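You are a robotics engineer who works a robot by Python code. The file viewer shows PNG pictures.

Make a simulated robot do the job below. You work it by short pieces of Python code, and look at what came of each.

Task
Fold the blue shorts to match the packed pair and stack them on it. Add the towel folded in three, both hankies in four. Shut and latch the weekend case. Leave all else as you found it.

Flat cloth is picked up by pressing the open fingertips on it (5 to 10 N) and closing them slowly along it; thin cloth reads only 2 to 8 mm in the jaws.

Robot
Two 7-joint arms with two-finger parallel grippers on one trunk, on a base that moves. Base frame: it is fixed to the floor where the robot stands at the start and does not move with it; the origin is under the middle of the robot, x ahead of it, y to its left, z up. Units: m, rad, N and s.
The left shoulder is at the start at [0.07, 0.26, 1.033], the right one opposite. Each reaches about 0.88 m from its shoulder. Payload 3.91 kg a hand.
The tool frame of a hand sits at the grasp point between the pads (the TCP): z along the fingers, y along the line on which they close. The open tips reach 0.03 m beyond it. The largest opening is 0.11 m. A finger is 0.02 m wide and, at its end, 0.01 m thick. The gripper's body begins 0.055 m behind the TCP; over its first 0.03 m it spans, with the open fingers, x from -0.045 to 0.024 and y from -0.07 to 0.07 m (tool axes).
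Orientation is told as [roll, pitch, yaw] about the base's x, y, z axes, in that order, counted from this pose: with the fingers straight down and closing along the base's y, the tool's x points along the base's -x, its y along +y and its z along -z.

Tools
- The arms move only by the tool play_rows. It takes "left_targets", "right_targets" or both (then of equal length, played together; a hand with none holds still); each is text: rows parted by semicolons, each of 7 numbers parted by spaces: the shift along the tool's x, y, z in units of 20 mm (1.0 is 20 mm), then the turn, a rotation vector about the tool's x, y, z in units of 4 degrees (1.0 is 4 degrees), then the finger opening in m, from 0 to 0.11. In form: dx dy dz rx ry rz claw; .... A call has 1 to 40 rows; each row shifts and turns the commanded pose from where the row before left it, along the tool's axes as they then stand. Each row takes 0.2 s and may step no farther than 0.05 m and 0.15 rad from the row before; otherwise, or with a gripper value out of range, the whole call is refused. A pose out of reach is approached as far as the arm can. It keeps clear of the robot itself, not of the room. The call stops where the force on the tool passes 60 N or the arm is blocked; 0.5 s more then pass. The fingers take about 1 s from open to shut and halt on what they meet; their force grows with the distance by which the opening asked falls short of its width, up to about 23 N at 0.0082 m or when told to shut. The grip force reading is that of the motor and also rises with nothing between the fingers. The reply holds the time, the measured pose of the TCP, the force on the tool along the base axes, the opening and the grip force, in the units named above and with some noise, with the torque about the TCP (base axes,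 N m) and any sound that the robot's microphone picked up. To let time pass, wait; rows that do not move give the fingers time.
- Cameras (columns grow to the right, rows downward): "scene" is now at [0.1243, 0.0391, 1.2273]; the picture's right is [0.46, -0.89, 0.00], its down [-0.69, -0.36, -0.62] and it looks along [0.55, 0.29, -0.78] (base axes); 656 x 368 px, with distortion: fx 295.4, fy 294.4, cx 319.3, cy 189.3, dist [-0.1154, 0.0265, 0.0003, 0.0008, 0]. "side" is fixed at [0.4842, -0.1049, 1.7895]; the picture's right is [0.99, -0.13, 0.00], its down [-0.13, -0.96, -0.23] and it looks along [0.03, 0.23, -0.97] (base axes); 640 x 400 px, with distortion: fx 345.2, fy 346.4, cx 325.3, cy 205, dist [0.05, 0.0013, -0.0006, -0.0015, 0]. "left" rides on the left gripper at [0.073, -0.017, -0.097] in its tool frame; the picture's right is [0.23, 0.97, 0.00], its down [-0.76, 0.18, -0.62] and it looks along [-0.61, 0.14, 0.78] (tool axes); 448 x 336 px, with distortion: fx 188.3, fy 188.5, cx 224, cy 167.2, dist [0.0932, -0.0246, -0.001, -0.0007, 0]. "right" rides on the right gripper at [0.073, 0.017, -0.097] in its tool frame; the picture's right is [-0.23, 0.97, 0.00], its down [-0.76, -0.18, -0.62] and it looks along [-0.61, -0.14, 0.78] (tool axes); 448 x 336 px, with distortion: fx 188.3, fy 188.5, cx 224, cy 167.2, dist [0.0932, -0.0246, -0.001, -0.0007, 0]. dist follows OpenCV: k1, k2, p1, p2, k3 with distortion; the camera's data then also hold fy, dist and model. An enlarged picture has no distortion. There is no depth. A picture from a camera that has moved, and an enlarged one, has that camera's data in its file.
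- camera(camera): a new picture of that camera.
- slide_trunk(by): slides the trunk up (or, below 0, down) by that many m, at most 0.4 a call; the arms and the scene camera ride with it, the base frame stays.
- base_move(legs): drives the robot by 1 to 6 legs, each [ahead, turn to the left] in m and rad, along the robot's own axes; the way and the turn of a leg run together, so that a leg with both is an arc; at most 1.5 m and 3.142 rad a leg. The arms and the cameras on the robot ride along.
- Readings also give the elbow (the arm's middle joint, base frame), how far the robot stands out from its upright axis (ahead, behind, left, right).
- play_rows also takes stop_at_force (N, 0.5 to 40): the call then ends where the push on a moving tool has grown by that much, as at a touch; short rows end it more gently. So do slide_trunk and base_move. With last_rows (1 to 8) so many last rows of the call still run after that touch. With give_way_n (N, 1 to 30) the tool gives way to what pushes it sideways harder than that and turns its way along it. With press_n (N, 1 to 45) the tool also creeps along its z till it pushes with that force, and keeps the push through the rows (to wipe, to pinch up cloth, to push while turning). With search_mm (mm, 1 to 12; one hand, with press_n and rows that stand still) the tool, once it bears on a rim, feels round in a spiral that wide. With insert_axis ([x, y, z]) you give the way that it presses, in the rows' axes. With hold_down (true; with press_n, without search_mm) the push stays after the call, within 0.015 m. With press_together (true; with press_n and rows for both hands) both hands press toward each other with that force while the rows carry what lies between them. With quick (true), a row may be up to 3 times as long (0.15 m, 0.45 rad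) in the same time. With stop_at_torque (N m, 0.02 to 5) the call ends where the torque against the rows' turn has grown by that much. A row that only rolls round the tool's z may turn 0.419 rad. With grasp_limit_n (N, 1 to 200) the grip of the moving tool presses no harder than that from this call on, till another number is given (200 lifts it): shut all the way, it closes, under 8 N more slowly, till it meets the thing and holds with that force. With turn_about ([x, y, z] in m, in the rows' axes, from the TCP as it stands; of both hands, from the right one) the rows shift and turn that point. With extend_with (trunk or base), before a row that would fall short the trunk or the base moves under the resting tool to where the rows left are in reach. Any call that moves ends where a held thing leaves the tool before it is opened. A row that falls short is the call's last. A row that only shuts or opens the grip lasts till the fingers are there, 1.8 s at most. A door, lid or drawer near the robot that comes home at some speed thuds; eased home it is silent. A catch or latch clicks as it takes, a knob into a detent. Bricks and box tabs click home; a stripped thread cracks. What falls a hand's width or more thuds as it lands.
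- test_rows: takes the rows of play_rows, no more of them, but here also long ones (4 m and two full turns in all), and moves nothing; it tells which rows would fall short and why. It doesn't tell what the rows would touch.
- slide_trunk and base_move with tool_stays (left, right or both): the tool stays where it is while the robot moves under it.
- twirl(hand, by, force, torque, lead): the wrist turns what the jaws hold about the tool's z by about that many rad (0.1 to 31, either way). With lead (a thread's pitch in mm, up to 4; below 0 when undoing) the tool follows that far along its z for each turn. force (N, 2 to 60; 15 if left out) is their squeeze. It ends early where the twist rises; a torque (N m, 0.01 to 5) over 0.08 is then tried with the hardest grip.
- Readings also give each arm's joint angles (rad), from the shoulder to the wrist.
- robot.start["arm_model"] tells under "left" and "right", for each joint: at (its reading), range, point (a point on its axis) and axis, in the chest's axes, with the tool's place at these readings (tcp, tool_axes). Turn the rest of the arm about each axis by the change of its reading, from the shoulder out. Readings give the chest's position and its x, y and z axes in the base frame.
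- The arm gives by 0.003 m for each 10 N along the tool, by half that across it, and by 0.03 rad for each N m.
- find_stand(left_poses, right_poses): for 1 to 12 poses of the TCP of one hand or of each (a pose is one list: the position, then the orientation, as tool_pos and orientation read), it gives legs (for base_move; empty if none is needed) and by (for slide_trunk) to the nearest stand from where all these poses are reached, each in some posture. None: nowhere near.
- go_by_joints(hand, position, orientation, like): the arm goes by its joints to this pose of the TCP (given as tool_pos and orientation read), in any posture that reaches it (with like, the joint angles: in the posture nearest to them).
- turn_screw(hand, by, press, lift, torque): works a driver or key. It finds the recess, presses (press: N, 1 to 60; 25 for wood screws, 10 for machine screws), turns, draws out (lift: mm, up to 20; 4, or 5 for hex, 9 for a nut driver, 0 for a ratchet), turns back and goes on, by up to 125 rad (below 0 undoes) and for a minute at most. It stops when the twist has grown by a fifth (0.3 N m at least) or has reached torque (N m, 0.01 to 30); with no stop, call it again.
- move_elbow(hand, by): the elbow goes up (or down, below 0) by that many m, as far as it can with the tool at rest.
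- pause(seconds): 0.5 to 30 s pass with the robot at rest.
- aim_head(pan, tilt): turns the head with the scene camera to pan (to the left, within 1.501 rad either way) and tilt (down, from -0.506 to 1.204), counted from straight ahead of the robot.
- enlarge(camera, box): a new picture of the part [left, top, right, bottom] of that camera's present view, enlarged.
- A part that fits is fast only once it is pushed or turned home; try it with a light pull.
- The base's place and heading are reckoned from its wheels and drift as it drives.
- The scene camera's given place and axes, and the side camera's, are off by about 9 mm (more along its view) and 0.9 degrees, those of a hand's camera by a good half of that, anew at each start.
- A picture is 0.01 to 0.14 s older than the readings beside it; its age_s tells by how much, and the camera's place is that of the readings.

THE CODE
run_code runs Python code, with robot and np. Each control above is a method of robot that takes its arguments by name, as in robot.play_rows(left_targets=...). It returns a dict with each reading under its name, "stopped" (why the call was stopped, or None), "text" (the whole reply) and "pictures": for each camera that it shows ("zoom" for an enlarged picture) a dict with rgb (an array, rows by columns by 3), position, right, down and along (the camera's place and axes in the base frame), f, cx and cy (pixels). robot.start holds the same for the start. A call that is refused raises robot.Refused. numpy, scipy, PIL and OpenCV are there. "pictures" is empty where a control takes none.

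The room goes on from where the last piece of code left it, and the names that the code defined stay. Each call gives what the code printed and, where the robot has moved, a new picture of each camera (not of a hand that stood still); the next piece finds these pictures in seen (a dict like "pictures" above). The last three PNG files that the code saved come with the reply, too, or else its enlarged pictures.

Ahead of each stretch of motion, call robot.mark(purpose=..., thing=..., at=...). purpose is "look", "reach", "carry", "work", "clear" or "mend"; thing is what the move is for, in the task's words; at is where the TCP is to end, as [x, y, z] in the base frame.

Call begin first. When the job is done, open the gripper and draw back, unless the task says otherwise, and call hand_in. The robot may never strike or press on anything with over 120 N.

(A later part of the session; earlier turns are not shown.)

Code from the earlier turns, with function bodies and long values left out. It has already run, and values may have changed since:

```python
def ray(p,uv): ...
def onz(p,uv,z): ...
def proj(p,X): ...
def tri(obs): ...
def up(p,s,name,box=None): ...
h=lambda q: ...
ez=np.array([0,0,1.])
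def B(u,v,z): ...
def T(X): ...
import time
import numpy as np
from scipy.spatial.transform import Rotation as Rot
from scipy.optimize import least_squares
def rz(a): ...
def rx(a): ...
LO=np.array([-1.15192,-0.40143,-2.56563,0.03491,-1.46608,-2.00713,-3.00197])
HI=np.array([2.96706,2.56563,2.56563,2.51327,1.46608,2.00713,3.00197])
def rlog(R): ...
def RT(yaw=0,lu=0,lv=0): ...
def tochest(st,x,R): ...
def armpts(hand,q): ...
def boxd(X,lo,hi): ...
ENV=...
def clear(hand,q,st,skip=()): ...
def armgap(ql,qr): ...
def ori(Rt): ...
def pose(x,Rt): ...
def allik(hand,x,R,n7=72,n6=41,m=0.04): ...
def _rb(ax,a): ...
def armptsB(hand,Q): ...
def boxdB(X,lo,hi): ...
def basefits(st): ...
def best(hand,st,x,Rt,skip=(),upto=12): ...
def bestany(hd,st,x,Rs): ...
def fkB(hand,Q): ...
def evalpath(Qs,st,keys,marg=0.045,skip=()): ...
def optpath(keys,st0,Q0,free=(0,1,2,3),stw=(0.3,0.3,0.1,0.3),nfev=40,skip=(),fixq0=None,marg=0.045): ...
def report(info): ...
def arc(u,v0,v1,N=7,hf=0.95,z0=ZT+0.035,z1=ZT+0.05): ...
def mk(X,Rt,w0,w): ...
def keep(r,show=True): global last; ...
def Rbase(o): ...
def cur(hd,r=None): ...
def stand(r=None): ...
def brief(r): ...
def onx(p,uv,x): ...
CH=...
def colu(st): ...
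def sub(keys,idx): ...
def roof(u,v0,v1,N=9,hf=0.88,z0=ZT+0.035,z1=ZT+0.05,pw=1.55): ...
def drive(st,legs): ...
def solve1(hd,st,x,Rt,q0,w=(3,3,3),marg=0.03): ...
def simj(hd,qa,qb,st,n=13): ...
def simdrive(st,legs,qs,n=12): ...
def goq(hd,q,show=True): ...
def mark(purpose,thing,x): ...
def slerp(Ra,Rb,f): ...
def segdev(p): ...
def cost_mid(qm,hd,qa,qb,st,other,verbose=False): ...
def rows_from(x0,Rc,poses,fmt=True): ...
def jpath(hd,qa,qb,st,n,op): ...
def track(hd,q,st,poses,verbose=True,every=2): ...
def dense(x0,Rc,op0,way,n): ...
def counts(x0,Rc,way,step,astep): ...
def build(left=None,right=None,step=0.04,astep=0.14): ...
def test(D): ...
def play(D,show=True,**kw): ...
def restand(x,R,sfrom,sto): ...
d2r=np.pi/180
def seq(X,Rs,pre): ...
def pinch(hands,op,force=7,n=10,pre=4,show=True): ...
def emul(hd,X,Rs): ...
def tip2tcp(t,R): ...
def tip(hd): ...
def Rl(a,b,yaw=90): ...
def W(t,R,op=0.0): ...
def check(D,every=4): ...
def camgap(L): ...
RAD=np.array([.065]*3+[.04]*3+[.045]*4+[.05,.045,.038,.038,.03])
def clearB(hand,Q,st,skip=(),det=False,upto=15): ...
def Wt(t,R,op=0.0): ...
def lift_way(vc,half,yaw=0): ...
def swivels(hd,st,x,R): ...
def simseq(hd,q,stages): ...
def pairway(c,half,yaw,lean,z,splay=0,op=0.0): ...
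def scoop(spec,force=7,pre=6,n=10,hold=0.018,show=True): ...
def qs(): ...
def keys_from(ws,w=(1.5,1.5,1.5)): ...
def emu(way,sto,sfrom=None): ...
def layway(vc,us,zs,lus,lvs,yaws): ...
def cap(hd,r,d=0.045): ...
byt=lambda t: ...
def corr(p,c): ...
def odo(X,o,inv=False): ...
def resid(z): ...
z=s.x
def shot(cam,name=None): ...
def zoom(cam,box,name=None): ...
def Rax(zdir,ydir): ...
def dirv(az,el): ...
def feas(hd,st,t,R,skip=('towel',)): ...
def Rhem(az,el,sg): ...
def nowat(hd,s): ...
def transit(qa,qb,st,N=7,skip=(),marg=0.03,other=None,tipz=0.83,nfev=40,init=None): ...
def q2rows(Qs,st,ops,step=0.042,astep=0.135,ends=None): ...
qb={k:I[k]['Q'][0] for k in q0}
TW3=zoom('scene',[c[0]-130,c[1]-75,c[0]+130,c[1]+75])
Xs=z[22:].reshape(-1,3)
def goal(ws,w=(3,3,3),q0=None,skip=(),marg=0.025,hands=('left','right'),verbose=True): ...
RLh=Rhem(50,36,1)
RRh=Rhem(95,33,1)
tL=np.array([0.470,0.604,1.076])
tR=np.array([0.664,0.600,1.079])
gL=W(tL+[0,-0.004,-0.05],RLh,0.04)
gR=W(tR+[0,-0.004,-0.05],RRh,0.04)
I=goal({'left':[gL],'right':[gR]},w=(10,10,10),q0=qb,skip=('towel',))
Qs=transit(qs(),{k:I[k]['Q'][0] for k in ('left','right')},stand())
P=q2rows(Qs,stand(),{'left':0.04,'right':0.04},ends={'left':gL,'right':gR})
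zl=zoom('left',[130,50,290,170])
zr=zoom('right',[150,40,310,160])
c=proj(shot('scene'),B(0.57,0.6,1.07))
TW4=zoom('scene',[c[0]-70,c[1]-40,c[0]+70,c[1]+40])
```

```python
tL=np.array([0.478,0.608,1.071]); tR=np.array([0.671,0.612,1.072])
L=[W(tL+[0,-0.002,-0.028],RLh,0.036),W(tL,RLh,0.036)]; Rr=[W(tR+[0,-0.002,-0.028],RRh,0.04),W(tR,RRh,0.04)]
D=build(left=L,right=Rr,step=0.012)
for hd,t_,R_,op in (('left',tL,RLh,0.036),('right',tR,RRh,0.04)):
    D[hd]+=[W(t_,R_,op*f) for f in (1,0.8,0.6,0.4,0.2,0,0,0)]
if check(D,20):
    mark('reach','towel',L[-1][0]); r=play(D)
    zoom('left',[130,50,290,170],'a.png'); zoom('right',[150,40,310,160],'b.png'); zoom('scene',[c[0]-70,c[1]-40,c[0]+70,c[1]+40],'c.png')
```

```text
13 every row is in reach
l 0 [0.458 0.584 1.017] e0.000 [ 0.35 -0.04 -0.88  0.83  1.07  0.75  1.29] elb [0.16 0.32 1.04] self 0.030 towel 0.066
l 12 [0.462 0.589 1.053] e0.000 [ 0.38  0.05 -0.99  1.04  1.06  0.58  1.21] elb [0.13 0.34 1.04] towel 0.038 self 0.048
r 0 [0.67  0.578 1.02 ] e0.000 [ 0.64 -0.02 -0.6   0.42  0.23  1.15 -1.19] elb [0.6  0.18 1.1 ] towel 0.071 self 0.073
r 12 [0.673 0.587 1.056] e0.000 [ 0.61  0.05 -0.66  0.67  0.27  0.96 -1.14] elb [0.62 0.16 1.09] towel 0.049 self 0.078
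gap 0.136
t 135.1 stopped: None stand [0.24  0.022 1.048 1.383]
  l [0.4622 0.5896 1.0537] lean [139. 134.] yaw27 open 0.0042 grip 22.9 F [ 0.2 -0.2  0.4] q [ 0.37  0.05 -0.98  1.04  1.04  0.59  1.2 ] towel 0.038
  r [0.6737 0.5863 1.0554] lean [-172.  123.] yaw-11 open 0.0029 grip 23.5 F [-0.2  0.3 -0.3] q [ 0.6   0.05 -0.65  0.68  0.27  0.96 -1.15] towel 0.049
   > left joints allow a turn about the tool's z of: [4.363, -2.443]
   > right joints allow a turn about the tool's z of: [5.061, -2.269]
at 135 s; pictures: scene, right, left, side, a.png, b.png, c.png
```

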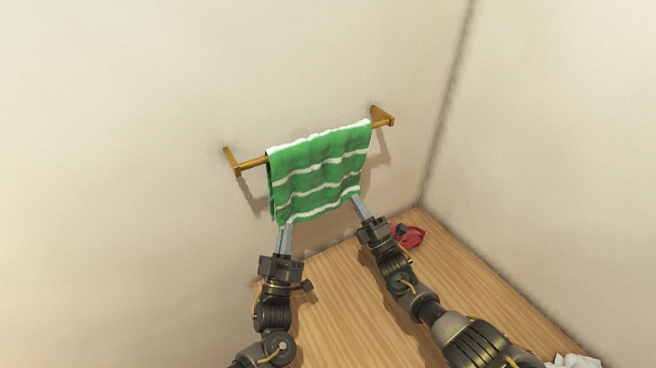

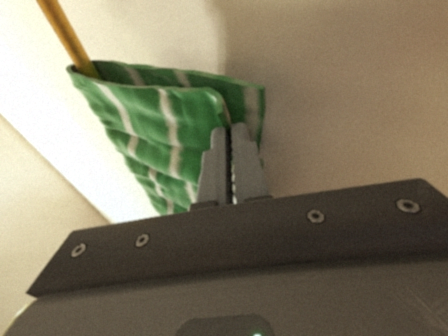

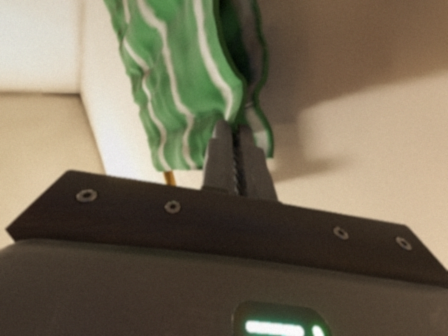

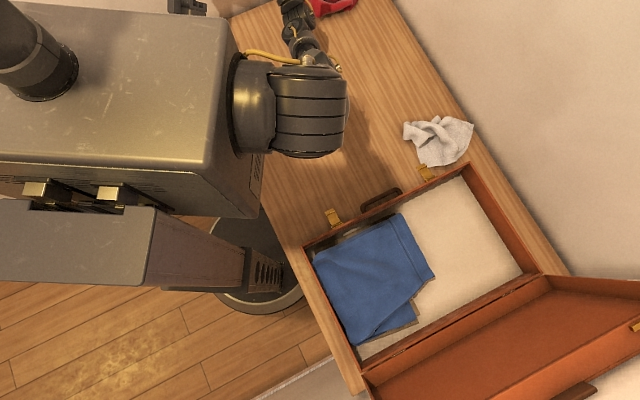

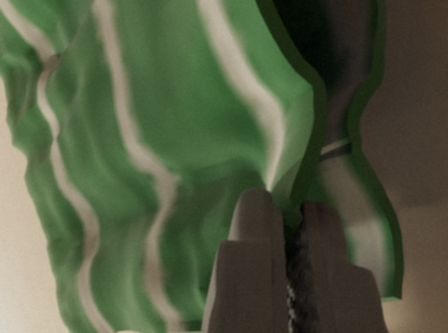

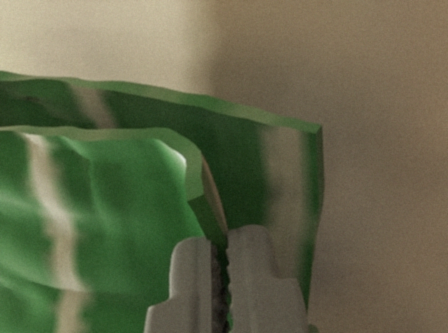

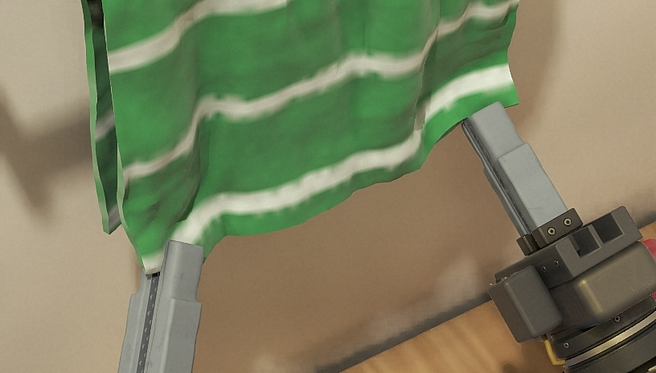

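```python
RgL=cur('left')[1]; RgR=cur('right')[1]; print(tip('left'),tip('right'))
def tw(C,psi,th,half,op=0.0,zs=0):
    Z=rz(psi*d2r); a=Z@np.array([half,0,0]); M=Z@rx(-th*d2r)
    return W(np.array(C)-a,M@RgL,op),W(np.array(C)+a,M@RgR,op)
pull=[tw((0.575,0.56,1.085),0,10,0.097),tw((0.575,0.48,1.17),0,30,0.098),tw((0.572,0.44,1.33),-4,48,0.099),tw((0.565,0.43,1.48),-8,55,0.10),tw((0.555,0.43,1.62),-12,55,0.10)]
D=build(left=[w[0] for w in pull],right=[w[1] for w in pull],step=0.03,astep=0.1); check(D,4)
```

```text
[0.4778 0.6081 1.0714] [0.6715 0.6114 1.0717]
24 left hand would fall short: row 10, 11, 12, 13, 14, 15, 16, 17, 18, 19, 20, 21, 22, 23, 24 (row 10: the arm would meet the robot's body; short by 0.027 m and 0.052 rad; another posture of the arm reaches the last pose; with extend_with the robot looks for a place from which the rows are in reach)
l 0 [0.462 0.564 1.062] e0.000 [ 0.33  0.09 -1.05  1.24  1.05  0.43  1.11] elb [0.11 0.34 1.03] towel 0.044 self 0.054
l 4 [0.462 0.489 1.127] e0.000 [ 0.23  0.1  -1.15  1.81  1.09 -0.01  0.77] elb [0.09 0.3  1.02] self 0.053 towel 0.110
l 8 [0.46  0.444 1.22 ] e0.000 [ 0.2  -0.12 -1.13  2.21  1.22 -0.35  0.29] elb [0.16 0.25 1.02] self 0.006 cam 0.102
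l 12 [0.456 0.423 1.332] e0.045 [ 0.31 -0.35 -1.07  2.43  1.42 -0.59 -0.1 ] elb [0.25 0.24 1.06] self -0.026 cam 0.088
l 16 [0.45  0.422 1.434] e0.107 [ 0.56 -0.35 -0.94  2.44  1.42 -0.83 -0.04] elb [0.28 0.31 1.1 ] self 0.021 cam 0.073
l 20 [0.443 0.425 1.541] e0.147 [ 0.96 -0.35 -0.7   2.28  1.42 -1.22  0.08] elb [0.33 0.4  1.2 ] cam 0.047 self 0.081
l 23 [0.437 0.429 1.625] e0.073 [ 2.08  0.28 -1.6   2.29  1.42 -1.96  1.55] elb [0.15 0.53 1.56] cam 0.064 self 0.108
r 0 [0.674 0.559 1.064] e0.000 [ 0.5   0.2  -0.74  1.03  0.29  0.68 -1.12] elb [0.65 0.1  1.06] towel 0.063 self 0.092
r 4 [0.675 0.483 1.13 ] e0.000 [ 0.38  0.55 -0.76  1.77  0.18 -0.01 -1.06] elb [ 0.73 -0.01  1.08] cam 0.115 towel 0.140
r 8 [0.674 0.435 1.225] e0.000 [ 0.53  0.78 -0.71  2.19 -0.1  -0.57 -0.72] elb [ 0.8  -0.03  1.15] cam 0.091 towel 0.196
r 12 [0.671 0.404 1.338] e0.000 [ 1.27  0.91 -0.91  2.4  -0.96 -0.74  0.41] elb [0.87 0.02 1.33] cam 0.084 wallB 0.151
r 16 [0.665 0.394 1.44 ] e0.000 [ 1.76  0.82 -0.99  2.36 -1.37 -0.47  0.91] elb [0.86 0.06 1.45] cam 0.100 wallB 0.161
r 20 [0.657 0.386 1.547] e0.000 [ 2.15  0.75 -1.14  2.16 -1.41 -0.22  0.99] elb [0.83 0.04 1.56] cam 0.106 wallB 0.193
r 23 [0.649 0.382 1.631] e0.000 [ 2.39  0.68 -1.25  1.93 -1.42 -0.08  0.95] elb [0.79 0.03 1.62] cam 0.108 self 0.194
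gap 0.135
at 135 s; pictures: scene, side
```

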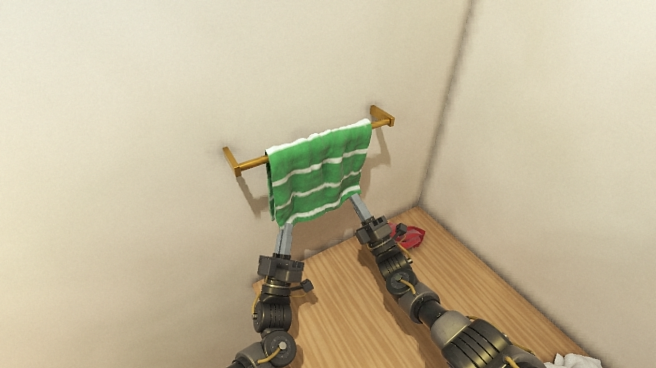

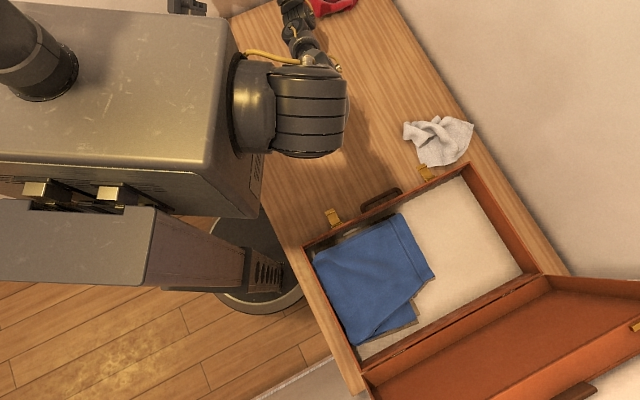

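```python
pull=[tw((0.575,0.565,1.085),0,8,0.097),tw((0.578,0.52,1.16),0,22,0.098),tw((0.585,0.51,1.30),-3,40,0.099),tw((0.59,0.51,1.45),-6,45,0.10),tw((0.595,0.51,1.60),-8,42,0.10)]
D=build(left=[w[0] for w in pull],right=[w[1] for w in pull],step=0.03,astep=0.1); check(D,4)
QQ={hd:track(hd,qs()[hd],stand(),D[hd],verbose=False) for hd in D}
simdrive(stand(),[(0,-0.8)],{k:v[-1] for k,v in QQ.items()},4)
stD=drive(stand(),[(0,-0.8)]); hd_=stD[2]; f_=np.array([np.cos(hd_),np.sin(hd_),0]); l_=np.array([-np.sin(hd_),np.cos(hd_),0]); O_=np.array([stD[0],stD[1],0]); psi=hd_/d2r-90
def tl_(r_,z_,th,off=0.03,half=0.105): return tw(O_+f_*r_+l_*off+ez*z_,psi,th,half)
layT=[tl_(0.52,1.30,72),tl_(0.53,1.25,76),tl_(0.66,1.11,82),tl_(0.50,0.95,96),tl_(0.36,0.80,110)]
for i,hd in enumerate(('left','right')):
    o,Qs=simseq(hd,QQ[hd][-1],[(stD,[w[i]]) for w in layT]); print(*[hd[0]+' '+a for a in o],sep='\n')
    x,R,_=layT[-1][i]; print('lowest body z',min((x+R@np.array([a,b,-0.055]))[2] for a in (-0.045,0.024) for b in (-0.07,0.07)),R[:,2])
```

```text
23 left hand would fall short: row 12, 13, 14, 15, 16, 17, 18, 19, 20, 21, 22, 23 (row 12: the arm would meet the robot's body; short by 0.011 m and 0.017 rad; another posture of the arm reaches the last pose; with extend_with the robot looks for a place from which the rows are in reach)
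l 0 [0.462 0.567 1.062] e0.000 [ 0.33  0.09 -1.04  1.21  1.05  0.45  1.12] elb [0.11 0.34 1.03] towel 0.042 self 0.053
l 4 [0.464 0.508 1.13 ] e0.000 [ 0.27  0.12 -1.13  1.75  1.07  0.02  0.81] elb [0.09 0.32 1.02] self 0.058 towel 0.088
l 8 [0.467 0.493 1.224] e0.000 [ 0.31 -0.01 -1.07  2.11  1.14 -0.39  0.47] elb [0.14 0.31 1.03] self 0.031 cam 0.102
l 12 [0.47  0.491 1.324] e0.000 [ 0.46 -0.35 -0.9   2.31  1.42 -0.71 -0.11] elb [0.27 0.28 1.08] self 0.005 cam 0.080
l 16 [0.472 0.496 1.425] e0.049 [ 0.7  -0.35 -0.78  2.28  1.42 -0.92 -0.08] elb [0.3  0.35 1.13] self 0.046 cam 0.067
l 20 [0.475 0.499 1.54 ] e0.075 [ 1.04 -0.35 -0.64  2.13  1.42 -1.15 -0.03] elb [0.33 0.41 1.23] cam 0.051 self 0.090
l 22 [0.477 0.501 1.599] e0.077 [ 1.24 -0.35 -0.57  2.    1.42 -1.26  0.01] elb [0.35 0.43 1.29] cam 0.043 self 0.105
r 0 [0.674 0.562 1.064] e0.000 [ 0.51  0.18 -0.73  0.99  0.29  0.72 -1.12] elb [0.64 0.11 1.07] towel 0.061 self 0.089
r 4 [0.677 0.502 1.134] e0.000 [ 0.41  0.49 -0.75  1.68  0.19  0.08 -1.08] elb [0.72 0.01 1.08] cam 0.117 towel 0.117
r 8 [0.681 0.483 1.229] e0.000 [ 0.57  0.65 -0.71  2.02 -0.05 -0.46 -0.83] elb [0.78 0.01 1.13] cam 0.098 towel 0.148
r 12 [0.685 0.474 1.329] e0.000 [ 0.98  0.75 -0.73  2.16 -0.62 -0.74 -0.16] elb [0.84 0.05 1.24] cam 0.078 towel 0.163
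r 16 [0.688 0.471 1.431] e0.000 [ 1.4   0.72 -0.78  2.12 -1.1  -0.67  0.36] elb [0.85 0.09 1.35] cam 0.086 wallB 0.168
r 20 [0.691 0.468 1.545] e0.000 [ 1.7   0.65 -0.78  1.96 -1.31 -0.55  0.51] elb [0.84 0.11 1.45] cam 0.095 wallB 0.182
r 22 [0.692 0.467 1.605] e0.000 [ 1.83  0.61 -0.77  1.83 -1.36 -0.51  0.5 ] elb [0.83 0.12 1.49] cam 0.096 wallB 0.194
gap 0.130
[0.24 0.02 1.05 1.38] col0.312 l [0.5  0.54 1.59] cam 0.043 r [0.69 0.47 1.6 ] cam 0.096
[0.24 0.02 0.78 1.38] col0.282 l [0.63 0.45 1.59] cam 0.043 r [0.79 0.33 1.6 ] cam 0.096
[0.24 0.02 0.51 1.38] col0.249 l [0.73 0.33 1.59] cam 0.043 r [0.86 0.18 1.6 ] cam 0.096
[0.24 0.02 0.25 1.38] col0.215 l [0.8  0.19 1.59] cam 0.043 r [0.87 0.01 1.6 ] cam 0.096
l err0.024 cam 0.016 towel 0.053 q[ 0.84  0.32 -0.78  2.46  1.42 -1.96  0.6 ]
l err0.004 cam 0.012 towel 0.098 q[ 0.7   0.3  -0.72  2.46  1.42 -1.96  0.52]
l err0.007 cam -0.007 self 0.041 q[ 0.67 -0.35  0.19  1.74  1.42 -1.81 -0.63]
l err0.006 self -0.026 cam 0.000 q[ 0.2  -0.35  0.12  1.96  1.42 -1.84 -0.62]
l err0.027 self -0.024 cam -0.000 q[-0.03 -0.35  0.23  1.82  1.42 -1.86 -0.75]
lowest body z 0.815477336716727 [ 0.4626 -0.4197 -0.7809]
r err0.000 cam 0.095 self 0.123 q[ 2.28  0.11 -1.87  2.35 -1.41 -0.4   2.12]
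r err0.000 cam 0.119 self 0.128 q[ 2.16  0.11 -1.92  2.29 -1.38 -0.46  2.06]
r err0.000 cam 0.108 self 0.139 q[ 1.76  0.2  -2.01  1.7  -0.99 -0.57  1.31]
r err0.000 cam 0.109 self 0.156 q[ 1.5   0.15 -2.12  1.91 -1.05 -0.73  1.58]
r err0.000 cam 0.107 self 0.134 q[ 1.16  0.11 -2.24  1.79 -0.86 -0.78  1.47]
lowest body z 0.8651757364218399 [ 0.2004  0.127  -0.9715]
at 135 s; pictures: scene, side
```

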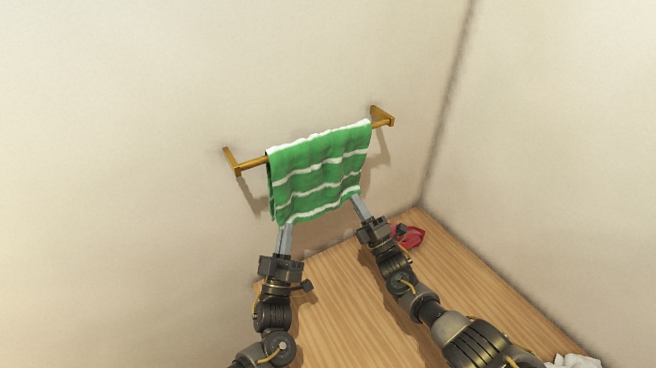

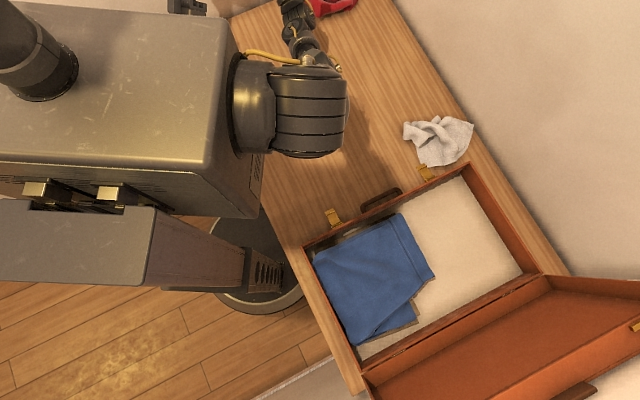

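```python
def jacB(hand,Q):
    s=1 if hand=='left' else -1; S=np.array([0.07,0.26*s,0]); N=len(Q); P=np.zeros((N,7,3));A=np.zeros((N,7,3))
    R=_rb(1,-Q[:,0]); P[:,:3]=S; A[:,0]=[0,-1,0]; A[:,1]=R[:,:,0]*s; R=R@_rb(0,s*Q[:,1]); A[:,2]=R[:,:,2]*s; R=R@_rb(2,s*Q[:,2])
    P[:,3]=S+R@np.array([0.031,0,-0.3784]); A[:,3]=-R[:,:,1]; R=R@_rb(1,-Q[:,3]); P[:,4]=P[:,3]+R@np.array([-0.031,0,-0.232]); A[:,4]=R[:,:,0]*s; R=R@_rb(0,s*Q[:,4])
    P[:,5]=P[:,6]=P[:,4]-0.0775*R[:,:,2]; A[:,5]=-R[:,:,1]; R=R@_rb(1,-Q[:,5]); A[:,6]=R[:,:,2]*s
    return np.concatenate([np.cross(A,P[:,6:7]-P),A],2).transpose(0,2,1)
_idx=np.array([[j for j in range(7) if j!=i] for i in range(7)])
def nullB(hand,Q):
    J=jacB(hand,Q); n=np.linalg.det(J[:,:,_idx].transpose(0,2,1,3))*((-1.0)**np.arange(7)); return n/(np.linalg.norm(n,axis=1,keepdims=True)+1e-9)
def K(t,R,w=(1,1,1),wp=1.0,op=0.0,st=None,skip=()): return dict(t=np.array(t,float),R=R,w=np.array(w,float)*np.ones(3),wp=wp,op=op,st=st,skip=skip)
def plan(keys,q0=None,init=None,marg=0.025,nfev=50,mn=6.0,skip=(),verbose=True,other=None,gapm=0.035):
    "keys: hand -> list of K (tip targets). Joint path starts at q0 and follows the robot's least-motion rule."
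    hs=list(keys); N=len(keys[hs[0]]); q0=q0 or qs(); s0=stand()
    sts=np.array([k['st'] if k['st'] is not None else s0 for k in keys[hs[0]]]); Z=_rb(2,sts[:,2]); O=sts[:,[0,1,3]]
    Tt={h_:np.array([k['t'] for k in keys[h_]]) for h_ in hs}; Rt={h_:np.array([k['R'] for k in keys[h_]]) for h_ in hs}
    Wr={h_:np.array([k['w'] for k in keys[h_]]) for h_ in hs}; Wp={h_:np.array([np.ones(3)*k['wp'] for k in keys[h_]]) for h_ in hs}
    names=[k for k in ENV if k not in skip]; LOb=np.array([ENV[k][0] for k in names]); HIb=np.array([ENV[k][1] for k in names])
    bonus={h_:np.array([[(1 if k in kk['skip'] else 0)+(0.018 if k in('table','case') else 0) for k in names] for kk in keys[h_]]) for h_ in hs}
    if other is None: other={k:q0[k] for k in ('left','right') if k not in hs and k in q0}
    Lo={k:np.repeat(armptsB(k,np.array(v)[None]),N,0) for k,v in other.items()}
    def arm(hd,Q):
        p,R,L=fkB(hd,Q); tp=np.einsum('nij,nj->ni',Z,p+0.03*R[:,:,2])+O; Rw=Z@R; Lw=np.einsum('nij,nkj->nki',Z,L)+O[:,None]
        er=Rot.from_matrix(np.transpose(Rt[hd],(0,2,1))@Rw).as_rotvec()
        d=np.maximum(LOb[:,None,None]-Lw,Lw-HIb[:,None,None]); d=(np.linalg.norm(np.maximum(d,0),axis=-1)+np.minimum(d.max(-1),0)-RAD).min(2).T+bonus[hd]
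        sf=np.min([boxdB(L[:,3:],*b)-RAD[3:] for b in CH],axis=0).min(1); cg=camgap(L)-0.067
        Qa=np.vstack([q0[hd],Q]); dq=np.diff(Qa,axis=0); lim=np.minimum(Q-LO-np.array([0,0,0,0.2,0,0,0]),HI-Q)
        nn=(nullB(hd,Qa[:-1]+0.5*dq)*dq).sum(1)
        r=np.concatenate([(100*Wp[hd]*(tp-Tt[hd])).ravel(),(Wr[hd]*er).ravel(),(8*np.maximum(0.15-lim,0)).ravel(),0.25*dq.ravel(),mn*nn,25*np.maximum(marg-d,0).ravel(),40*np.maximum(0.018-sf,0),40*np.maximum(0.014-cg,0),0.25*np.maximum(np.abs(Q[:,4])-0.6,0),0.5*np.maximum(Q[:,1]-0.7,0)])
        return r,L,dict(tip=tp,R=Rw,er=er,d=d,sf=sf,cg=cg,Q=Q,lim=lim.min(1),nn=nn,L=Lw)
    def gap(Ls): return (np.linalg.norm(Ls['left'][:,3:,None]-Ls['right'][:,None,3:],axis=-1)-RAD[3:,None]-RAD[None,3:]).min((1,2))
    def f(z,info=False):
        res=[];Ls=dict(Lo);I={}
        for i,hd in enumerate(hs):
            r,Ls[hd],I[hd]=arm(hd,z[7*N*i:7*N*(i+1)].reshape(N,7)); res.append(r)
        g=gap(Ls) if len(Ls)==2 else np.ones(N); res.append(25*np.maximum(gapm-g,0)); I['gap']=g
        return I if info else np.concatenate(res)
    z0=np.concatenate([np.broadcast_to(init[h_] if init else q0[h_],(N,7)).ravel() for h_ in hs])
    s=least_squares(f,z0,max_nfev=nfev); I=f(s.x,True); I['cost']=s.cost
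    if verbose:
        print('cost %.3f'%s.cost)
        for hd in hs:
            a=I[hd]
            for i in range(N):
                j=np.argmin(a['d'][i]); zz=a['R'][i][:,2]
                print(hd[0],i,a['tip'][i].round(3),'az%4.0f el%4.0f'%(np.degrees(np.arctan2(zz[1],zz[0])),np.degrees(np.arcsin(zz[2]))),'dev',np.degrees(a['er'][i]).round(0),'q',a['Q'][i].round(2),names[j],'%.3f'%a['d'][i,j],'self%.3f cam%.3f gap%.3f'%(a['sf'][i],a['cg'][i],I['gap'][i]))
    I['way']={hd:[W(I[hd]['tip'][i] if np.min(keys[hd][i]['wp'])<1 else keys[hd][i]['t'],I[hd]['R'][i] if keys[hd][i]['w'].min()<20 else keys[hd][i]['R'],keys[hd][i]['op']) for i in range(N)] for hd in hs}
    return I
def kk(w,wt,st=None,wp=1.0,skip=()): return K(w[0]+0.03*w[1][:,2],w[1],wt,wp,w[2],st,skip)
pull=[tw((0.575,0.565,1.085),0,8,0.097),tw((0.578,0.525,1.16),0,18,0.098),tw((0.585,0.52,1.28),-3,30,0.099),tw((0.59,0.52,1.42),-6,35,0.10),tw((0.595,0.52,1.56),-8,35,0.10)]
layT=[tl_(0.57,1.43,50),tl_(0.54,1.30,62),tl_(0.545,1.25,66),tl_(0.675,1.11,76),tl_(0.515,0.95,92),tl_(0.375,0.80,105)]
keys={hd:[kk(w[i],0.6,skip=('towel',)) for w in pull]+[kk(w[i],0.6 if j<5 else 1.5,stD,skip=('towel',)) for j,w in enumerate(layT)] for i,hd in enumerate(('left','right'))}
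init={'left':np.array([0.5,0.1,-0.6,1.9,0.3,-0.8,1.0]),'right':np.array([0.5,0.1,-0.4,1.9,0,-0.8,-1.2])}
t=time.time(); I=plan(keys,init=init,nfev=60); print(time.time()-t)
```

```text
cost 1.678
l 0 [0.478 0.565 1.085] az  46 el  19 dev [-3. 13. -6.] q [ 0.3   0.26 -1.1   1.62  0.88  0.07  1.05] wallL 0.127 self0.087 cam0.116 gap0.163
l 1 [0.48  0.525 1.16 ] az  34 el -18 dev [-15.  43.  -4.] q [ 0.58  0.45 -1.04  2.25  0.28 -1.16  1.46] rail 0.096 self0.140 cam0.095 gap0.197
l 2 [0.486 0.525 1.28 ] az  43 el -16 dev [-15.  26.   3.] q [ 0.99  0.38 -1.13  2.34  0.07 -1.62  1.89] rail 0.088 self0.159 cam0.093 gap0.171
l 3 [0.49  0.531 1.42 ] az  45 el  -0 dev [-2. 11.  1.] q [ 1.24  0.34 -1.07  2.34 -0.05 -1.66  2.09] wallL 0.078 self0.167 cam0.098 gap0.143
l 4 [0.496 0.534 1.56 ] az  41 el  15 dev [11.  4. -2.] q [ 1.35  0.3  -0.9   2.25  0.04 -1.46  1.93] wallL 0.073 self0.171 cam0.101 gap0.107
l 5 [0.76  0.293 1.43 ] az -15 el  19 dev [ 21. -13.   1.] q [ 0.83  0.7  -0.81  2.38  0.25 -0.79  1.93] rail 0.025 self0.195 cam0.118 gap0.148
l 6 [0.734 0.286 1.299] az   8 el -20 dev [-13. -21.  -3.] q [ 0.81  0.35 -0.77  2.49  0.08 -1.88  1.87] rail 0.125 self0.146 cam0.081 gap0.097
l 7 [0.737 0.287 1.25 ] az  12 el -24 dev [-15. -25.  -3.] q [ 0.77  0.39 -0.84  2.44 -0.06 -1.87  2.07] rail 0.126 self0.146 cam0.088 gap0.085
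l 8 [0.861 0.319 1.11 ] az  -1 el -22 dev [ -0. -19.   1.] q [ 0.67  0.53 -0.91  1.89 -0.04 -0.98  2.15] rail 0.107 self0.162 cam0.119 gap0.100
l 9 [0.706 0.28  0.95 ] az -21 el -36 dev [ 4. -6.  2.] q [ 0.37  0.73 -0.98  2.   -0.2  -0.7   2.39] wallL 0.097 self0.184 cam0.125 gap0.142
l 10 [0.571 0.245 0.8  ] az -37 el -49 dev [-0. -0.  0.] q [ 0.17  0.72 -1.09  1.84 -0.21 -0.54  2.44] table 0.057 self0.182 cam0.125 gap0.150
r 0 [0.672 0.565 1.085] az  95 el  24 dev [-0. -0.  1.] q [ 0.44  0.28 -0.72  1.23  0.23  0.54 -1.13] wallL 0.165 self0.104 cam0.121 gap0.163
r 1 [0.676 0.525 1.16 ] az  96 el  15 dev [-0. -1.  1.] q [ 0.4   0.51 -0.7   1.73  0.12  0.05 -1.05] rail 0.168 self0.147 cam0.116 gap0.197
r 2 [0.684 0.515 1.28 ] az  91 el   7 dev [ 4.  1. -1.] q [ 0.58  0.61 -0.64  2.06 -0.04 -0.5  -0.88] rail 0.151 self0.173 cam0.096 gap0.171
r 3 [0.689 0.51  1.42 ] az  81 el  10 dev [11.  9. -2.] q [ 0.86  0.54 -0.6   2.19 -0.12 -0.94 -0.79] rail 0.167 self0.177 cam0.071 gap0.143
r 4 [0.694 0.506 1.56 ] az  69 el  14 dev [14. 19.  1.] q [ 1.17  0.36 -0.58  2.13 -0.07 -1.31 -0.87] wallL 0.228 self0.174 cam0.050 gap0.107
r 5 [0.811 0.09  1.43 ] az  24 el  -8 dev [ 9. -4.  1.] q [ 1.05  0.14 -0.69  2.34 -0.04 -1.86 -0.93] lid 0.240 self0.139 cam0.017 gap0.148
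r 6 [0.783 0.083 1.3  ] az  27 el -21 dev [ 8. -7. -0.] q [ 0.79  0.18 -0.75  2.43  0.02 -1.87 -0.94] lid 0.222 self0.119 cam0.017 gap0.097
r 7 [0.787 0.084 1.25 ] az  26 el -28 dev [ 5. -6. -0.] q [ 0.71  0.19 -0.76  2.37  0.06 -1.86 -0.97] lid 0.218 self0.111 cam0.019 gap0.085
r 8 [0.913 0.115 1.11 ] az  17 el -40 dev [2. 2. 1.] q [ 0.67  0.12 -0.71  1.76  0.08 -1.51 -1.03] wallB 0.168 self0.096 cam0.043 gap0.100
r 9 [0.758 0.076 0.95 ] az  22 el -57 dev [1. 0. 0.] q [ 0.31  0.19 -0.79  1.94  0.11 -1.57 -0.98] case 0.137 self0.078 cam0.037 gap0.142
r 10 [0.622 0.042 0.8  ] az  27 el -72 dev [-0.  0. -0.] q [ 0.04  0.23 -0.87  1.82  0.14 -1.41 -0.93] case 0.079 self0.085 cam0.045 gap0.150
9.221175193786621
at 135 s; pictures: none, as the robot has not moved
```

```python
mark('carry','towel',cur('left')[0])
print(T(last['left_elbow']))
r=keep(robot.move_elbow(hand='left',by=-0.04)); print(T(last['left_elbow']))
stD=drive(stand(),[(0,-0.75)]); hd_=stD[2]; f_=np.array([np.cos(hd_),np.sin(hd_),0]); l_=np.array([-np.sin(hd_),np.cos(hd_),0]); O_=np.array([stD[0],stD[1],0]); psi=hd_/d2r-90
def tl_(r_,z_,th,off=0.035,half=0.105): return tw(O_+f_*r_+l_*off+ez*z_,psi,th,half)
layT=[tl_(0.57,1.43,45),tl_(0.545,1.30,55),tl_(0.545,1.25,60),tl_(0.675,1.11,74),tl_(0.515,0.95,92),tl_(0.375,0.80,105)]
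keys={hd:[kk(w[i],0.8,skip=('towel',)) for w in pull]+[kk(w[i],0.8 if j<5 else 1.5,stD,skip=('towel',)) for j,w in enumerate(layT)] for i,hd in enumerate(('left','right'))}
I=plan(keys,init={h_:I[h_]['Q'] for h_ in ('left','right')},nfev=60)
```

```text
[0.1325 0.3425 1.036 ]
t 136.2 stopped: None stand [0.24  0.022 1.048 1.383]
  l [0.4623 0.5893 1.0538] lean [139. 134.] yaw27 open 0.0042 grip 23.8 F [ 0.2 -0.2  0.5] q [ 0.24 -0.02 -0.58  1.18  0.53  0.75  0.84] self 0.032
  r [0.6737 0.5861 1.0555] lean [-172.  123.] yaw-11 open 0.0029 grip 23.2 F [-0.2  0.3 -0.3] q [ 0.6   0.05 -0.65  0.68  0.27  0.96 -1.15] towel 0.050
   > left hand out of reach, approached as far as the arm can: row 1
[0.1286 0.2973 1.021 ]
cost 1.760
l 0 [0.478 0.565 1.085] az  49 el  22 dev [-2.  8. -2.] q [ 0.09  0.05 -0.66  1.61  0.48  0.27  0.77] wallL 0.129 self0.049 cam0.119 gap0.153
l 1 [0.48  0.525 1.16 ] az  34 el -14 dev [-12.  40.  -4.] q [ 0.25  0.18 -0.63  2.24  0.13 -1.04  1.07] rail 0.101 self0.076 cam0.086 gap0.197
l 2 [0.486 0.525 1.28 ] az  45 el -19 dev [-18.  26.   4.] q [ 0.9   0.28 -0.99  2.33  0.01 -1.71  1.78] rail 0.092 self0.140 cam0.085 gap0.170
l 3 [0.491 0.53  1.42 ] az  45 el  -2 dev [-4. 11.  2.] q [ 1.15  0.27 -0.94  2.34 -0.11 -1.69  2.  ] wallL 0.093 self0.159 cam0.094 gap0.154
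l 4 [0.496 0.534 1.56 ] az  43 el  12 dev [ 8.  3. -1.] q [ 1.32  0.22 -0.81  2.24 -0.07 -1.54  1.9 ] wallL 0.084 self0.162 cam0.097 gap0.119
l 5 [0.744 0.323 1.43 ] az -13 el  18 dev [ 16. -11.   2.] q [ 0.79  0.69 -0.69  2.38  0.08 -0.78  1.97] rail 0.025 self0.194 cam0.118 gap0.150
l 6 [0.723 0.316 1.3  ] az  13 el -19 dev [-19. -21.  -2.] q [ 0.85  0.4  -0.82  2.48  0.01 -1.88  1.95] rail 0.096 self0.154 cam0.084 gap0.089
l 7 [0.722 0.316 1.25 ] az  16 el -22 dev [-20. -24.  -2.] q [ 0.8   0.43 -0.89  2.44 -0.13 -1.87  2.15] rail 0.100 self0.155 cam0.090 gap0.079
l 8 [0.844 0.354 1.11 ] az  -9 el -20 dev [  3. -10.   2.] q [ 0.57  0.53 -0.66  1.86 -0.35 -0.72  2.2 ] rail 0.112 self0.160 cam0.123 gap0.130
l 9 [0.691 0.307 0.95 ] az -23 el -36 dev [ 3. -2.  1.] q [ 0.26  0.67 -0.72  1.98 -0.45 -0.63  2.4 ] wallL 0.114 self0.175 cam0.125 gap0.150
l 10 [0.558 0.266 0.8  ] az -35 el -49 dev [-1.  0. -0.] q [ 0.02  0.66 -0.82  1.83 -0.38 -0.54  2.35] table 0.057 self0.172 cam0.125 gap0.151
r 0 [0.672 0.565 1.085] az  95 el  25 dev [-0. -0.  1.] q [ 0.44  0.28 -0.72  1.23  0.24  0.54 -1.14] wallL 0.165 self0.103 cam0.120 gap0.153
r 1 [0.676 0.525 1.16 ] az  96 el  14 dev [-0. -1.  1.] q [ 0.41  0.51 -0.7   1.73  0.12  0.05 -1.05] rail 0.168 self0.148 cam0.116 gap0.197
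r 2 [0.684 0.515 1.28 ] az  93 el   5 dev [ 2. -1. -0.] q [ 0.62  0.64 -0.64  2.06 -0.13 -0.5  -0.77] rail 0.153 self0.180 cam0.095 gap0.170
r 3 [0.689 0.51  1.42 ] az  85 el   8 dev [ 9.  4. -2.] q [ 0.94  0.63 -0.61  2.17 -0.34 -0.85 -0.52] rail 0.172 self0.193 cam0.072 gap0.154
r 4 [0.694 0.506 1.56 ] az  74 el  16 dev [17. 14. -1.] q [ 1.2   0.47 -0.59  2.13 -0.32 -1.16 -0.56] wallB 0.218 self0.187 cam0.052 gap0.119
r 5 [0.806 0.123 1.43 ] az  26 el  -5 dev [ 7. -4.  0.] q [ 1.01  0.11 -0.64  2.34 -0.26 -1.82 -0.81] lid 0.250 self0.133 cam0.014 gap0.150
r 6 [0.783 0.116 1.3  ] az  28 el -20 dev [ 2. -6. -1.] q [ 0.76  0.13 -0.68  2.4  -0.18 -1.87 -0.87] case 0.231 self0.108 cam0.014 gap0.089
r 7 [0.782 0.115 1.25 ] az  27 el -27 dev [ 1. -5. -1.] q [ 0.68  0.14 -0.7   2.37 -0.16 -1.86 -0.86] case 0.210 self0.101 cam0.014 gap0.079
r 8 [0.906 0.153 1.11 ] az  22 el -40 dev [1. 1. 0.] q [ 0.67  0.11 -0.67  1.76 -0.13 -1.49 -0.87] wallB 0.175 self0.096 cam0.038 gap0.130
r 9 [0.753 0.106 0.95 ] az  24 el -57 dev [1. 1. 0.] q [ 0.31  0.18 -0.75  1.93 -0.11 -1.57 -0.8 ] case 0.137 self0.076 cam0.030 gap0.150
r 10 [0.619 0.065 0.8  ] az  31 el -72 dev [-1.  0. -0.] q [ 0.06  0.24 -0.86  1.81 -0.08 -1.42 -0.73] table 0.094 self0.087 cam0.038 gap0.151
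at 136 s; pictures: scene, side
```

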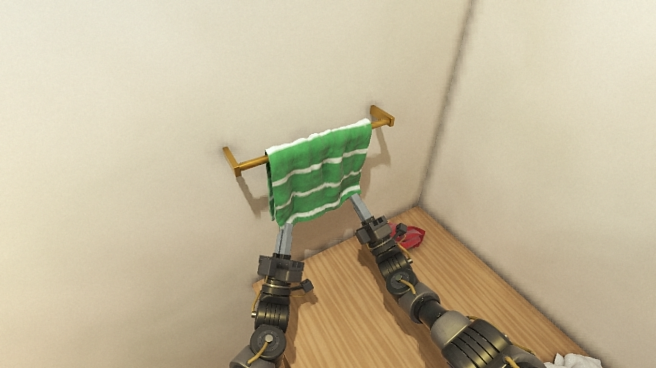

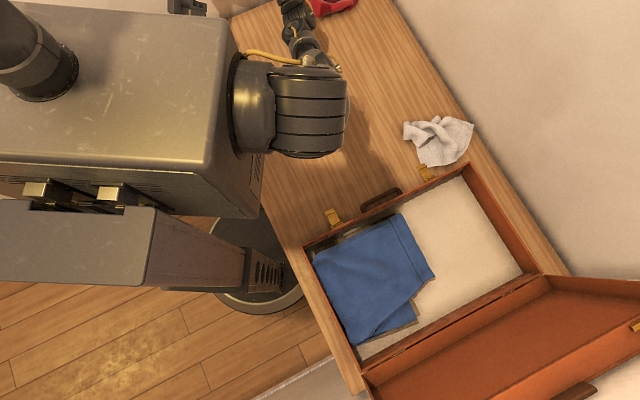

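```python
pull=[tw((0.575,0.55,1.06),0,8,0.097),tw((0.575,0.47,1.01),0,25,0.098),tw((0.575,0.40,0.955),-3,45,0.099),tw((0.575,0.345,0.905),-8,60,0.10)]
layT=[tl_(0.52,1.02,68),tl_(0.56,1.17,62),tl_(0.58,1.31,55),tl_(0.56,1.25,60),tl_(0.69,1.11,74),tl_(0.53,0.95,92),tl_(0.39,0.80,105)]
keys={hd:[kk(w[i],1.0,skip=('towel',)) for w in pull]+[kk(w[i],1.0 if j<6 else 1.5,stD,skip=('towel',)) for j,w in enumerate(layT)] for i,hd in enumerate(('left','right'))}
I=plan(keys,init={'left':np.array([0.3,0.2,-0.7,1.9,0.2,-0.6,1.3]),'right':np.array([0.4,0.2,-0.6,1.9,0,-0.8,-1.0])},nfev=60)
```

```text
cost 0.297
l 0 [0.478 0.55  1.06 ] az  53 el  30 dev [0. 0. 0.] q [ 0.09 -0.04 -0.65  1.38  0.56  0.59  0.78] table 0.139 self0.029 cam0.119 gap0.137
l 1 [0.477 0.47  1.01 ] az  54 el  16 dev [ 1.  2. -0.] q [-0.12 -0.1  -0.71  1.53  0.57  0.41  0.79] table 0.140 self0.018 cam0.119 gap0.145
l 2 [0.476 0.405 0.955] az  49 el  -0 dev [4. 6. 1.] q [-0.27 -0.09 -0.74  1.64  0.51  0.18  0.9 ] table 0.126 self0.018 cam0.117 gap0.158
l 3 [0.476 0.359 0.905] az  42 el -14 dev [ 2.  7. -2.] q [-0.34 -0.08 -0.73  1.69  0.42 -0.06  1.05] table 0.098 self0.018 cam0.114 gap0.158
l 4 [0.696 0.309 1.02 ] az -14 el -17 dev [ 3. -4.  1.] q [-0.02  0.5  -0.48  2.09 -0.14 -0.52  1.75] wallL 0.184 self0.147 cam0.117 gap0.168
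l 5 [0.734 0.32  1.17 ] az -15 el -13 dev [ 3. -1.  1.] q [ 0.34  0.63 -0.47  2.28 -0.43 -0.74  2.2 ] rail 0.108 self0.172 cam0.123 gap0.160
l 6 [0.754 0.326 1.31 ] az -15 el  -3 dev [ 6. -2.  1.] q [ 0.69  0.68 -0.48  2.35 -0.61 -0.8   2.51] rail 0.029 self0.191 cam0.126 gap0.158
l 7 [0.734 0.32  1.25 ] az -17 el -10 dev [4. 1. 1.] q [ 0.61  0.74 -0.52  2.36 -0.65 -0.77  2.58] rail 0.032 self0.196 cam0.127 gap0.165
l 8 [0.859 0.359 1.11 ] az -16 el -25 dev [-0. -2. -1.] q [ 0.68  0.54 -0.63  1.74 -0.63 -0.6   2.42] rail 0.080 self0.167 cam0.125 gap0.143
l 9 [0.706 0.312 0.95 ] az -25 el -38 dev [ 1. -0.  1.] q [ 0.32  0.65 -0.69  1.92 -0.59 -0.6   2.49] wallL 0.115 self0.172 cam0.126 gap0.152
l 10 [0.572 0.271 0.8  ] az -36 el -49 dev [-1.  0. -0.] q [ 0.05  0.63 -0.78  1.8  -0.44 -0.53  2.37] table 0.057 self0.168 cam0.125 gap0.151
r 0 [0.672 0.55  1.06 ] az  95 el  25 dev [ 0. -0.  0.] q [ 0.41  0.27 -0.72  1.17  0.26  0.63 -1.15] table 0.155 self0.100 cam0.120 gap0.137
r 1 [0.673 0.47  1.01 ] az  94 el   8 dev [ 0. -0.  0.] q [ 0.22  0.51 -0.75  1.54  0.2   0.27 -1.13] table 0.155 self0.144 cam0.119 gap0.145
r 2 [0.674 0.395 0.955] az  91 el -12 dev [ 0. -0.  0.] q [ 0.08  0.69 -0.76  1.8   0.15 -0.11 -1.09] table 0.138 self0.178 cam0.112 gap0.158
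r 3 [0.674 0.331 0.905] az  85 el -30 dev [-4.  1.  1.] q [-0.01  0.76 -0.76  1.95  0.11 -0.49 -1.02] table 0.126 self0.191 cam0.099 gap0.158
r 4 [0.758 0.108 1.02 ] az  37 el -40 dev [ -6. -12.  -0.] q [ 0.3   0.33 -0.8   2.14 -0.04 -1.35 -0.85] case 0.147 self0.107 cam0.047 gap0.168
r 5 [0.796 0.12  1.17 ] az  27 el -32 dev [-3. -4. -1.] q [ 0.63  0.26 -0.83  2.25 -0.09 -1.7  -0.76] case 0.201 self0.114 cam0.020 gap0.160
r 6 [0.815 0.126 1.31 ] az  24 el -21 dev [ 1. -3. -0.] q [ 0.86  0.16 -0.75  2.29 -0.09 -1.85 -0.85] lid 0.240 self0.124 cam0.014 gap0.158
r 7 [0.796 0.12  1.25 ] az  26 el -28 dev [-0. -3. -1.] q [ 0.75  0.18 -0.77  2.31 -0.07 -1.86 -0.86] case 0.227 self0.113 cam0.014 gap0.165
r 8 [0.92  0.158 1.11 ] az  21 el -40 dev [1. 1. 0.] q [ 0.69  0.11 -0.69  1.7  -0.04 -1.46 -0.94] wallB 0.162 self0.097 cam0.043 gap0.143
r 9 [0.767 0.111 0.95 ] az  24 el -58 dev [1. 1. 0.] q [ 0.32  0.15 -0.74  1.89 -0.03 -1.56 -0.91] case 0.138 self0.071 cam0.035 gap0.152
r 10 [0.634 0.07  0.8  ] az  30 el -72 dev [-0.  0. -0.] q [ 0.06  0.2  -0.82  1.78  0.   -1.41 -0.85] table 0.094 self0.080 cam0.042 gap0.151
at 136 s; pictures: none, as the robot has not moved
```

```python
D=build(left=I['way']['left'][:4],right=I['way']['right'][:4],step=0.02,astep=0.08)
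if check(D,8):
    mark('carry','towel',D['left'][-1][0]); r=play(D)
```

```text
19 every row is in reach
l 0 [0.462 0.574 1.052] e0.000 [ 0.2  -0.03 -0.6   1.24  0.54  0.7   0.83] elb [0.12 0.28 1.02] self 0.032 towel 0.045
l 8 [0.46  0.447 1.002] e0.000 [-0.12 -0.1  -0.71  1.53  0.57  0.42  0.79] elb [0.09 0.17 1.01] self 0.018 cam 0.119
l 16 [0.455 0.357 0.929] e0.000 [-0.32 -0.09 -0.74  1.68  0.46  0.04  0.98] elb [0.05 0.1  1.02] self 0.017 cam 0.115
l 18 [0.454 0.339 0.912] e0.000 [-0.34 -0.08 -0.73  1.69  0.42 -0.06  1.05] elb [0.04 0.1  1.02] self 0.018 cam 0.114
r 0 [0.674 0.57  1.053] e0.000 [ 0.54  0.12 -0.69  0.84  0.28  0.85 -1.14] elb [0.63 0.13 1.07] towel 0.061 self 0.081
r 8 [0.675 0.44  1.006] e0.000 [ 0.23  0.52 -0.77  1.54  0.22  0.27 -1.12] elb [ 0.7  -0.05  1.06] cam 0.119 self 0.145
r 16 [0.673 0.329 0.937] e0.000 [ 0.03  0.74 -0.78  1.9   0.15 -0.34 -1.04] elb [ 0.72 -0.14  1.09] cam 0.105 case 0.161
r 18 [0.672 0.305 0.92 ] e0.000 [ 0.    0.77 -0.78  1.95  0.13 -0.49 -1.01] elb [ 0.73 -0.15  1.1 ] cam 0.099 case 0.164
gap 0.136
t 140.6 stopped: None stand [0.241 0.022 1.048 1.382]
  l [0.4551 0.3389 0.9123] lean [71. 70.] yaw82 open 0.0042 grip 23.1 F [ 0.4 -0.1  0.4] q [-0.35 -0.09 -0.72  1.69  0.42 -0.05  1.04] self 0.015
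  r [0.6711 0.3053 0.9198] lean [ 8. 60.] yaw-176 open 0.0026 grip 22.7 F [-0.6  0.8 -0.1] q [-0.01  0.76 -0.77  1.95  0.12 -0.48 -1.02] cam 0.099
   > left joints allow a turn about the tool's z of: [4.538, -0.349]
   > right joints allow a turn about the tool's z of: [4.538, -2.094]
at 141 s; pictures: scene, right, left, side
```

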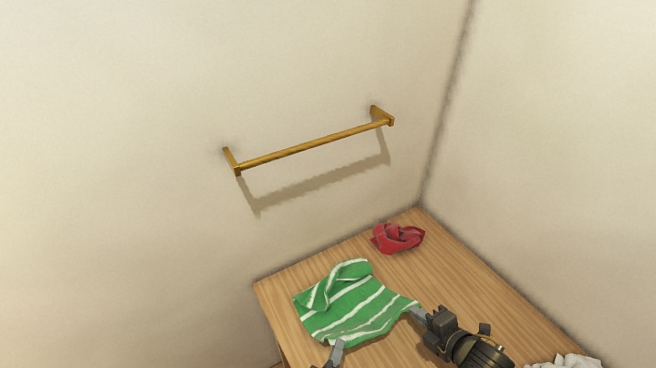

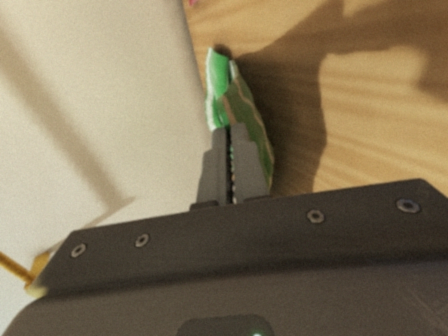

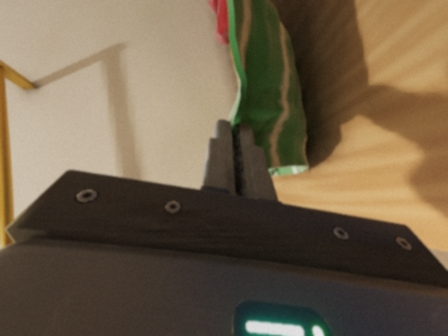

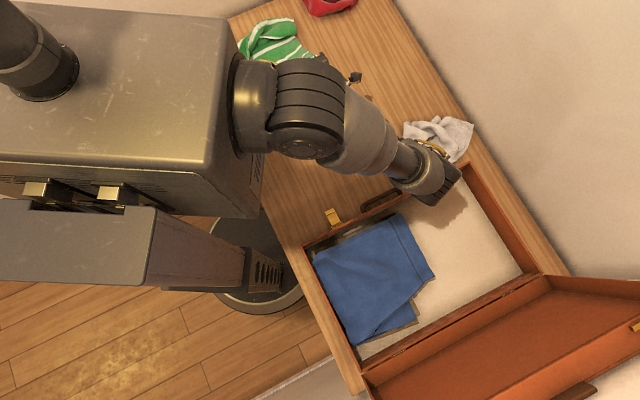

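```python
del ENV['towel']
st=stand()
def tls(s,r_,z_,th,off=0.035,half=0.103,azl=0,azr=0,op=0.0):
    a=s[2]; f=np.array([np.cos(a),np.sin(a),0]); l=np.array([-np.sin(a),np.cos(a),0])
    wl,wr=tw(np.array([s[0],s[1],0])+f*r_+l*off+ez*z_,a/d2r-90,th,half,op)
    return W(wl[0]+0.03*wl[1][:,2],rz(azl*d2r)@wl[1],op),W(wr[0]+0.03*wr[1][:,2],rz(azr*d2r)@wr[1],op)
pre=[tw((0.56,0.375,0.98),-18,66,0.101),tls(st,0.51,1.08,70,off=0.0,azl=8)]
I=plan({hd:[kk(w[i],1.0) for w in pre] for i,hd in enumerate(('left','right'))})
D=build(left=I['way']['left'],right=I['way']['right'],step=0.03,astep=0.1); ok=check(D,8)
QQ={hd:track(hd,qs()[hd],stand(),D[hd],verbose=False)[-1] for hd in D}
for f in np.linspace(0,1,4):
    s_=drive(st,[(0,-0.75*f)]); print([{k:round(float(v[0]),3) for k,v in clearB(hd,QQ[hd][None],s_,det=True).items() if v[0]<0.15} for hd in QQ])
```

```text
cost 0.068
l 0 [0.464 0.406 0.98 ] az  37 el -18 dev [ 1.  2. -1.] q [-0.27  0.   -0.67  2.02  0.33 -0.5   1.06] table 0.181 self0.038 cam0.105 gap0.150
l 1 [0.406 0.516 1.08 ] az  40 el -19 dev [ 1. -7.  1.] q [-0.05  0.17 -0.5   2.29  0.2  -0.93  1.28] rail 0.138 self0.078 cam0.097 gap0.127
r 0 [0.656 0.344 0.98 ] az  78 el -35 dev [-2. -1.  0.] q [ 0.06  0.71 -0.74  2.21  0.11 -0.95 -0.96] case 0.189 self0.168 cam0.074 gap0.150
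r 1 [0.584 0.413 1.08 ] az  75 el -38 dev [-1. -8. -0.] q [ 0.35  0.38 -0.78  2.32 -0.   -1.52 -0.86] case 0.214 self0.119 cam0.035 gap0.127
10 every row is in reach
l 0 [0.452 0.351 0.932] e0.000 [-0.34 -0.06 -0.72  1.79  0.39 -0.16  1.04] elb [0.04 0.1  1.02] self 0.022 cam 0.113
l 8 [0.394 0.479 1.073] e0.000 [-0.1   0.13 -0.53  2.26  0.25 -0.86  1.2 ] elb [0.02 0.22 1.  ] self 0.069 cam 0.097
l 9 [0.384 0.497 1.09 ] e0.000 [-0.05  0.18 -0.51  2.29  0.21 -0.93  1.28] elb [0.01 0.25 1.01] self 0.080 cam 0.097
r 0 [0.666 0.309 0.939] e0.000 [ 0.    0.76 -0.76  2.02  0.12 -0.59 -1.  ] elb [ 0.72 -0.15  1.09] cam 0.094 case 0.167
r 8 [0.59  0.378 1.082] e0.000 [ 0.33  0.47 -0.82  2.32  0.06 -1.44 -0.87] elb [ 0.7  -0.01  1.06] cam 0.042 self 0.135
r 9 [0.578 0.39  1.098] e0.000 [ 0.38  0.4  -0.83  2.32  0.05 -1.52 -0.86] elb [0.69 0.02 1.06] cam 0.035 self 0.124
gap 0.127
[{'rail': 0.138, 'self': 0.08, 'cam': 0.097}, {'self': 0.124, 'cam': 0.035}]
[{'self': 0.08, 'cam': 0.097}, {'self': 0.124, 'cam': 0.035}]
[{'self': 0.08, 'cam': 0.097}, {'case': 0.146, 'self': 0.124, 'cam': 0.035}]
[{'self': 0.08, 'cam': 0.097}, {'case': 0.146, 'self': 0.124, 'cam': 0.035}]
at 142 s; pictures: scene, side
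```

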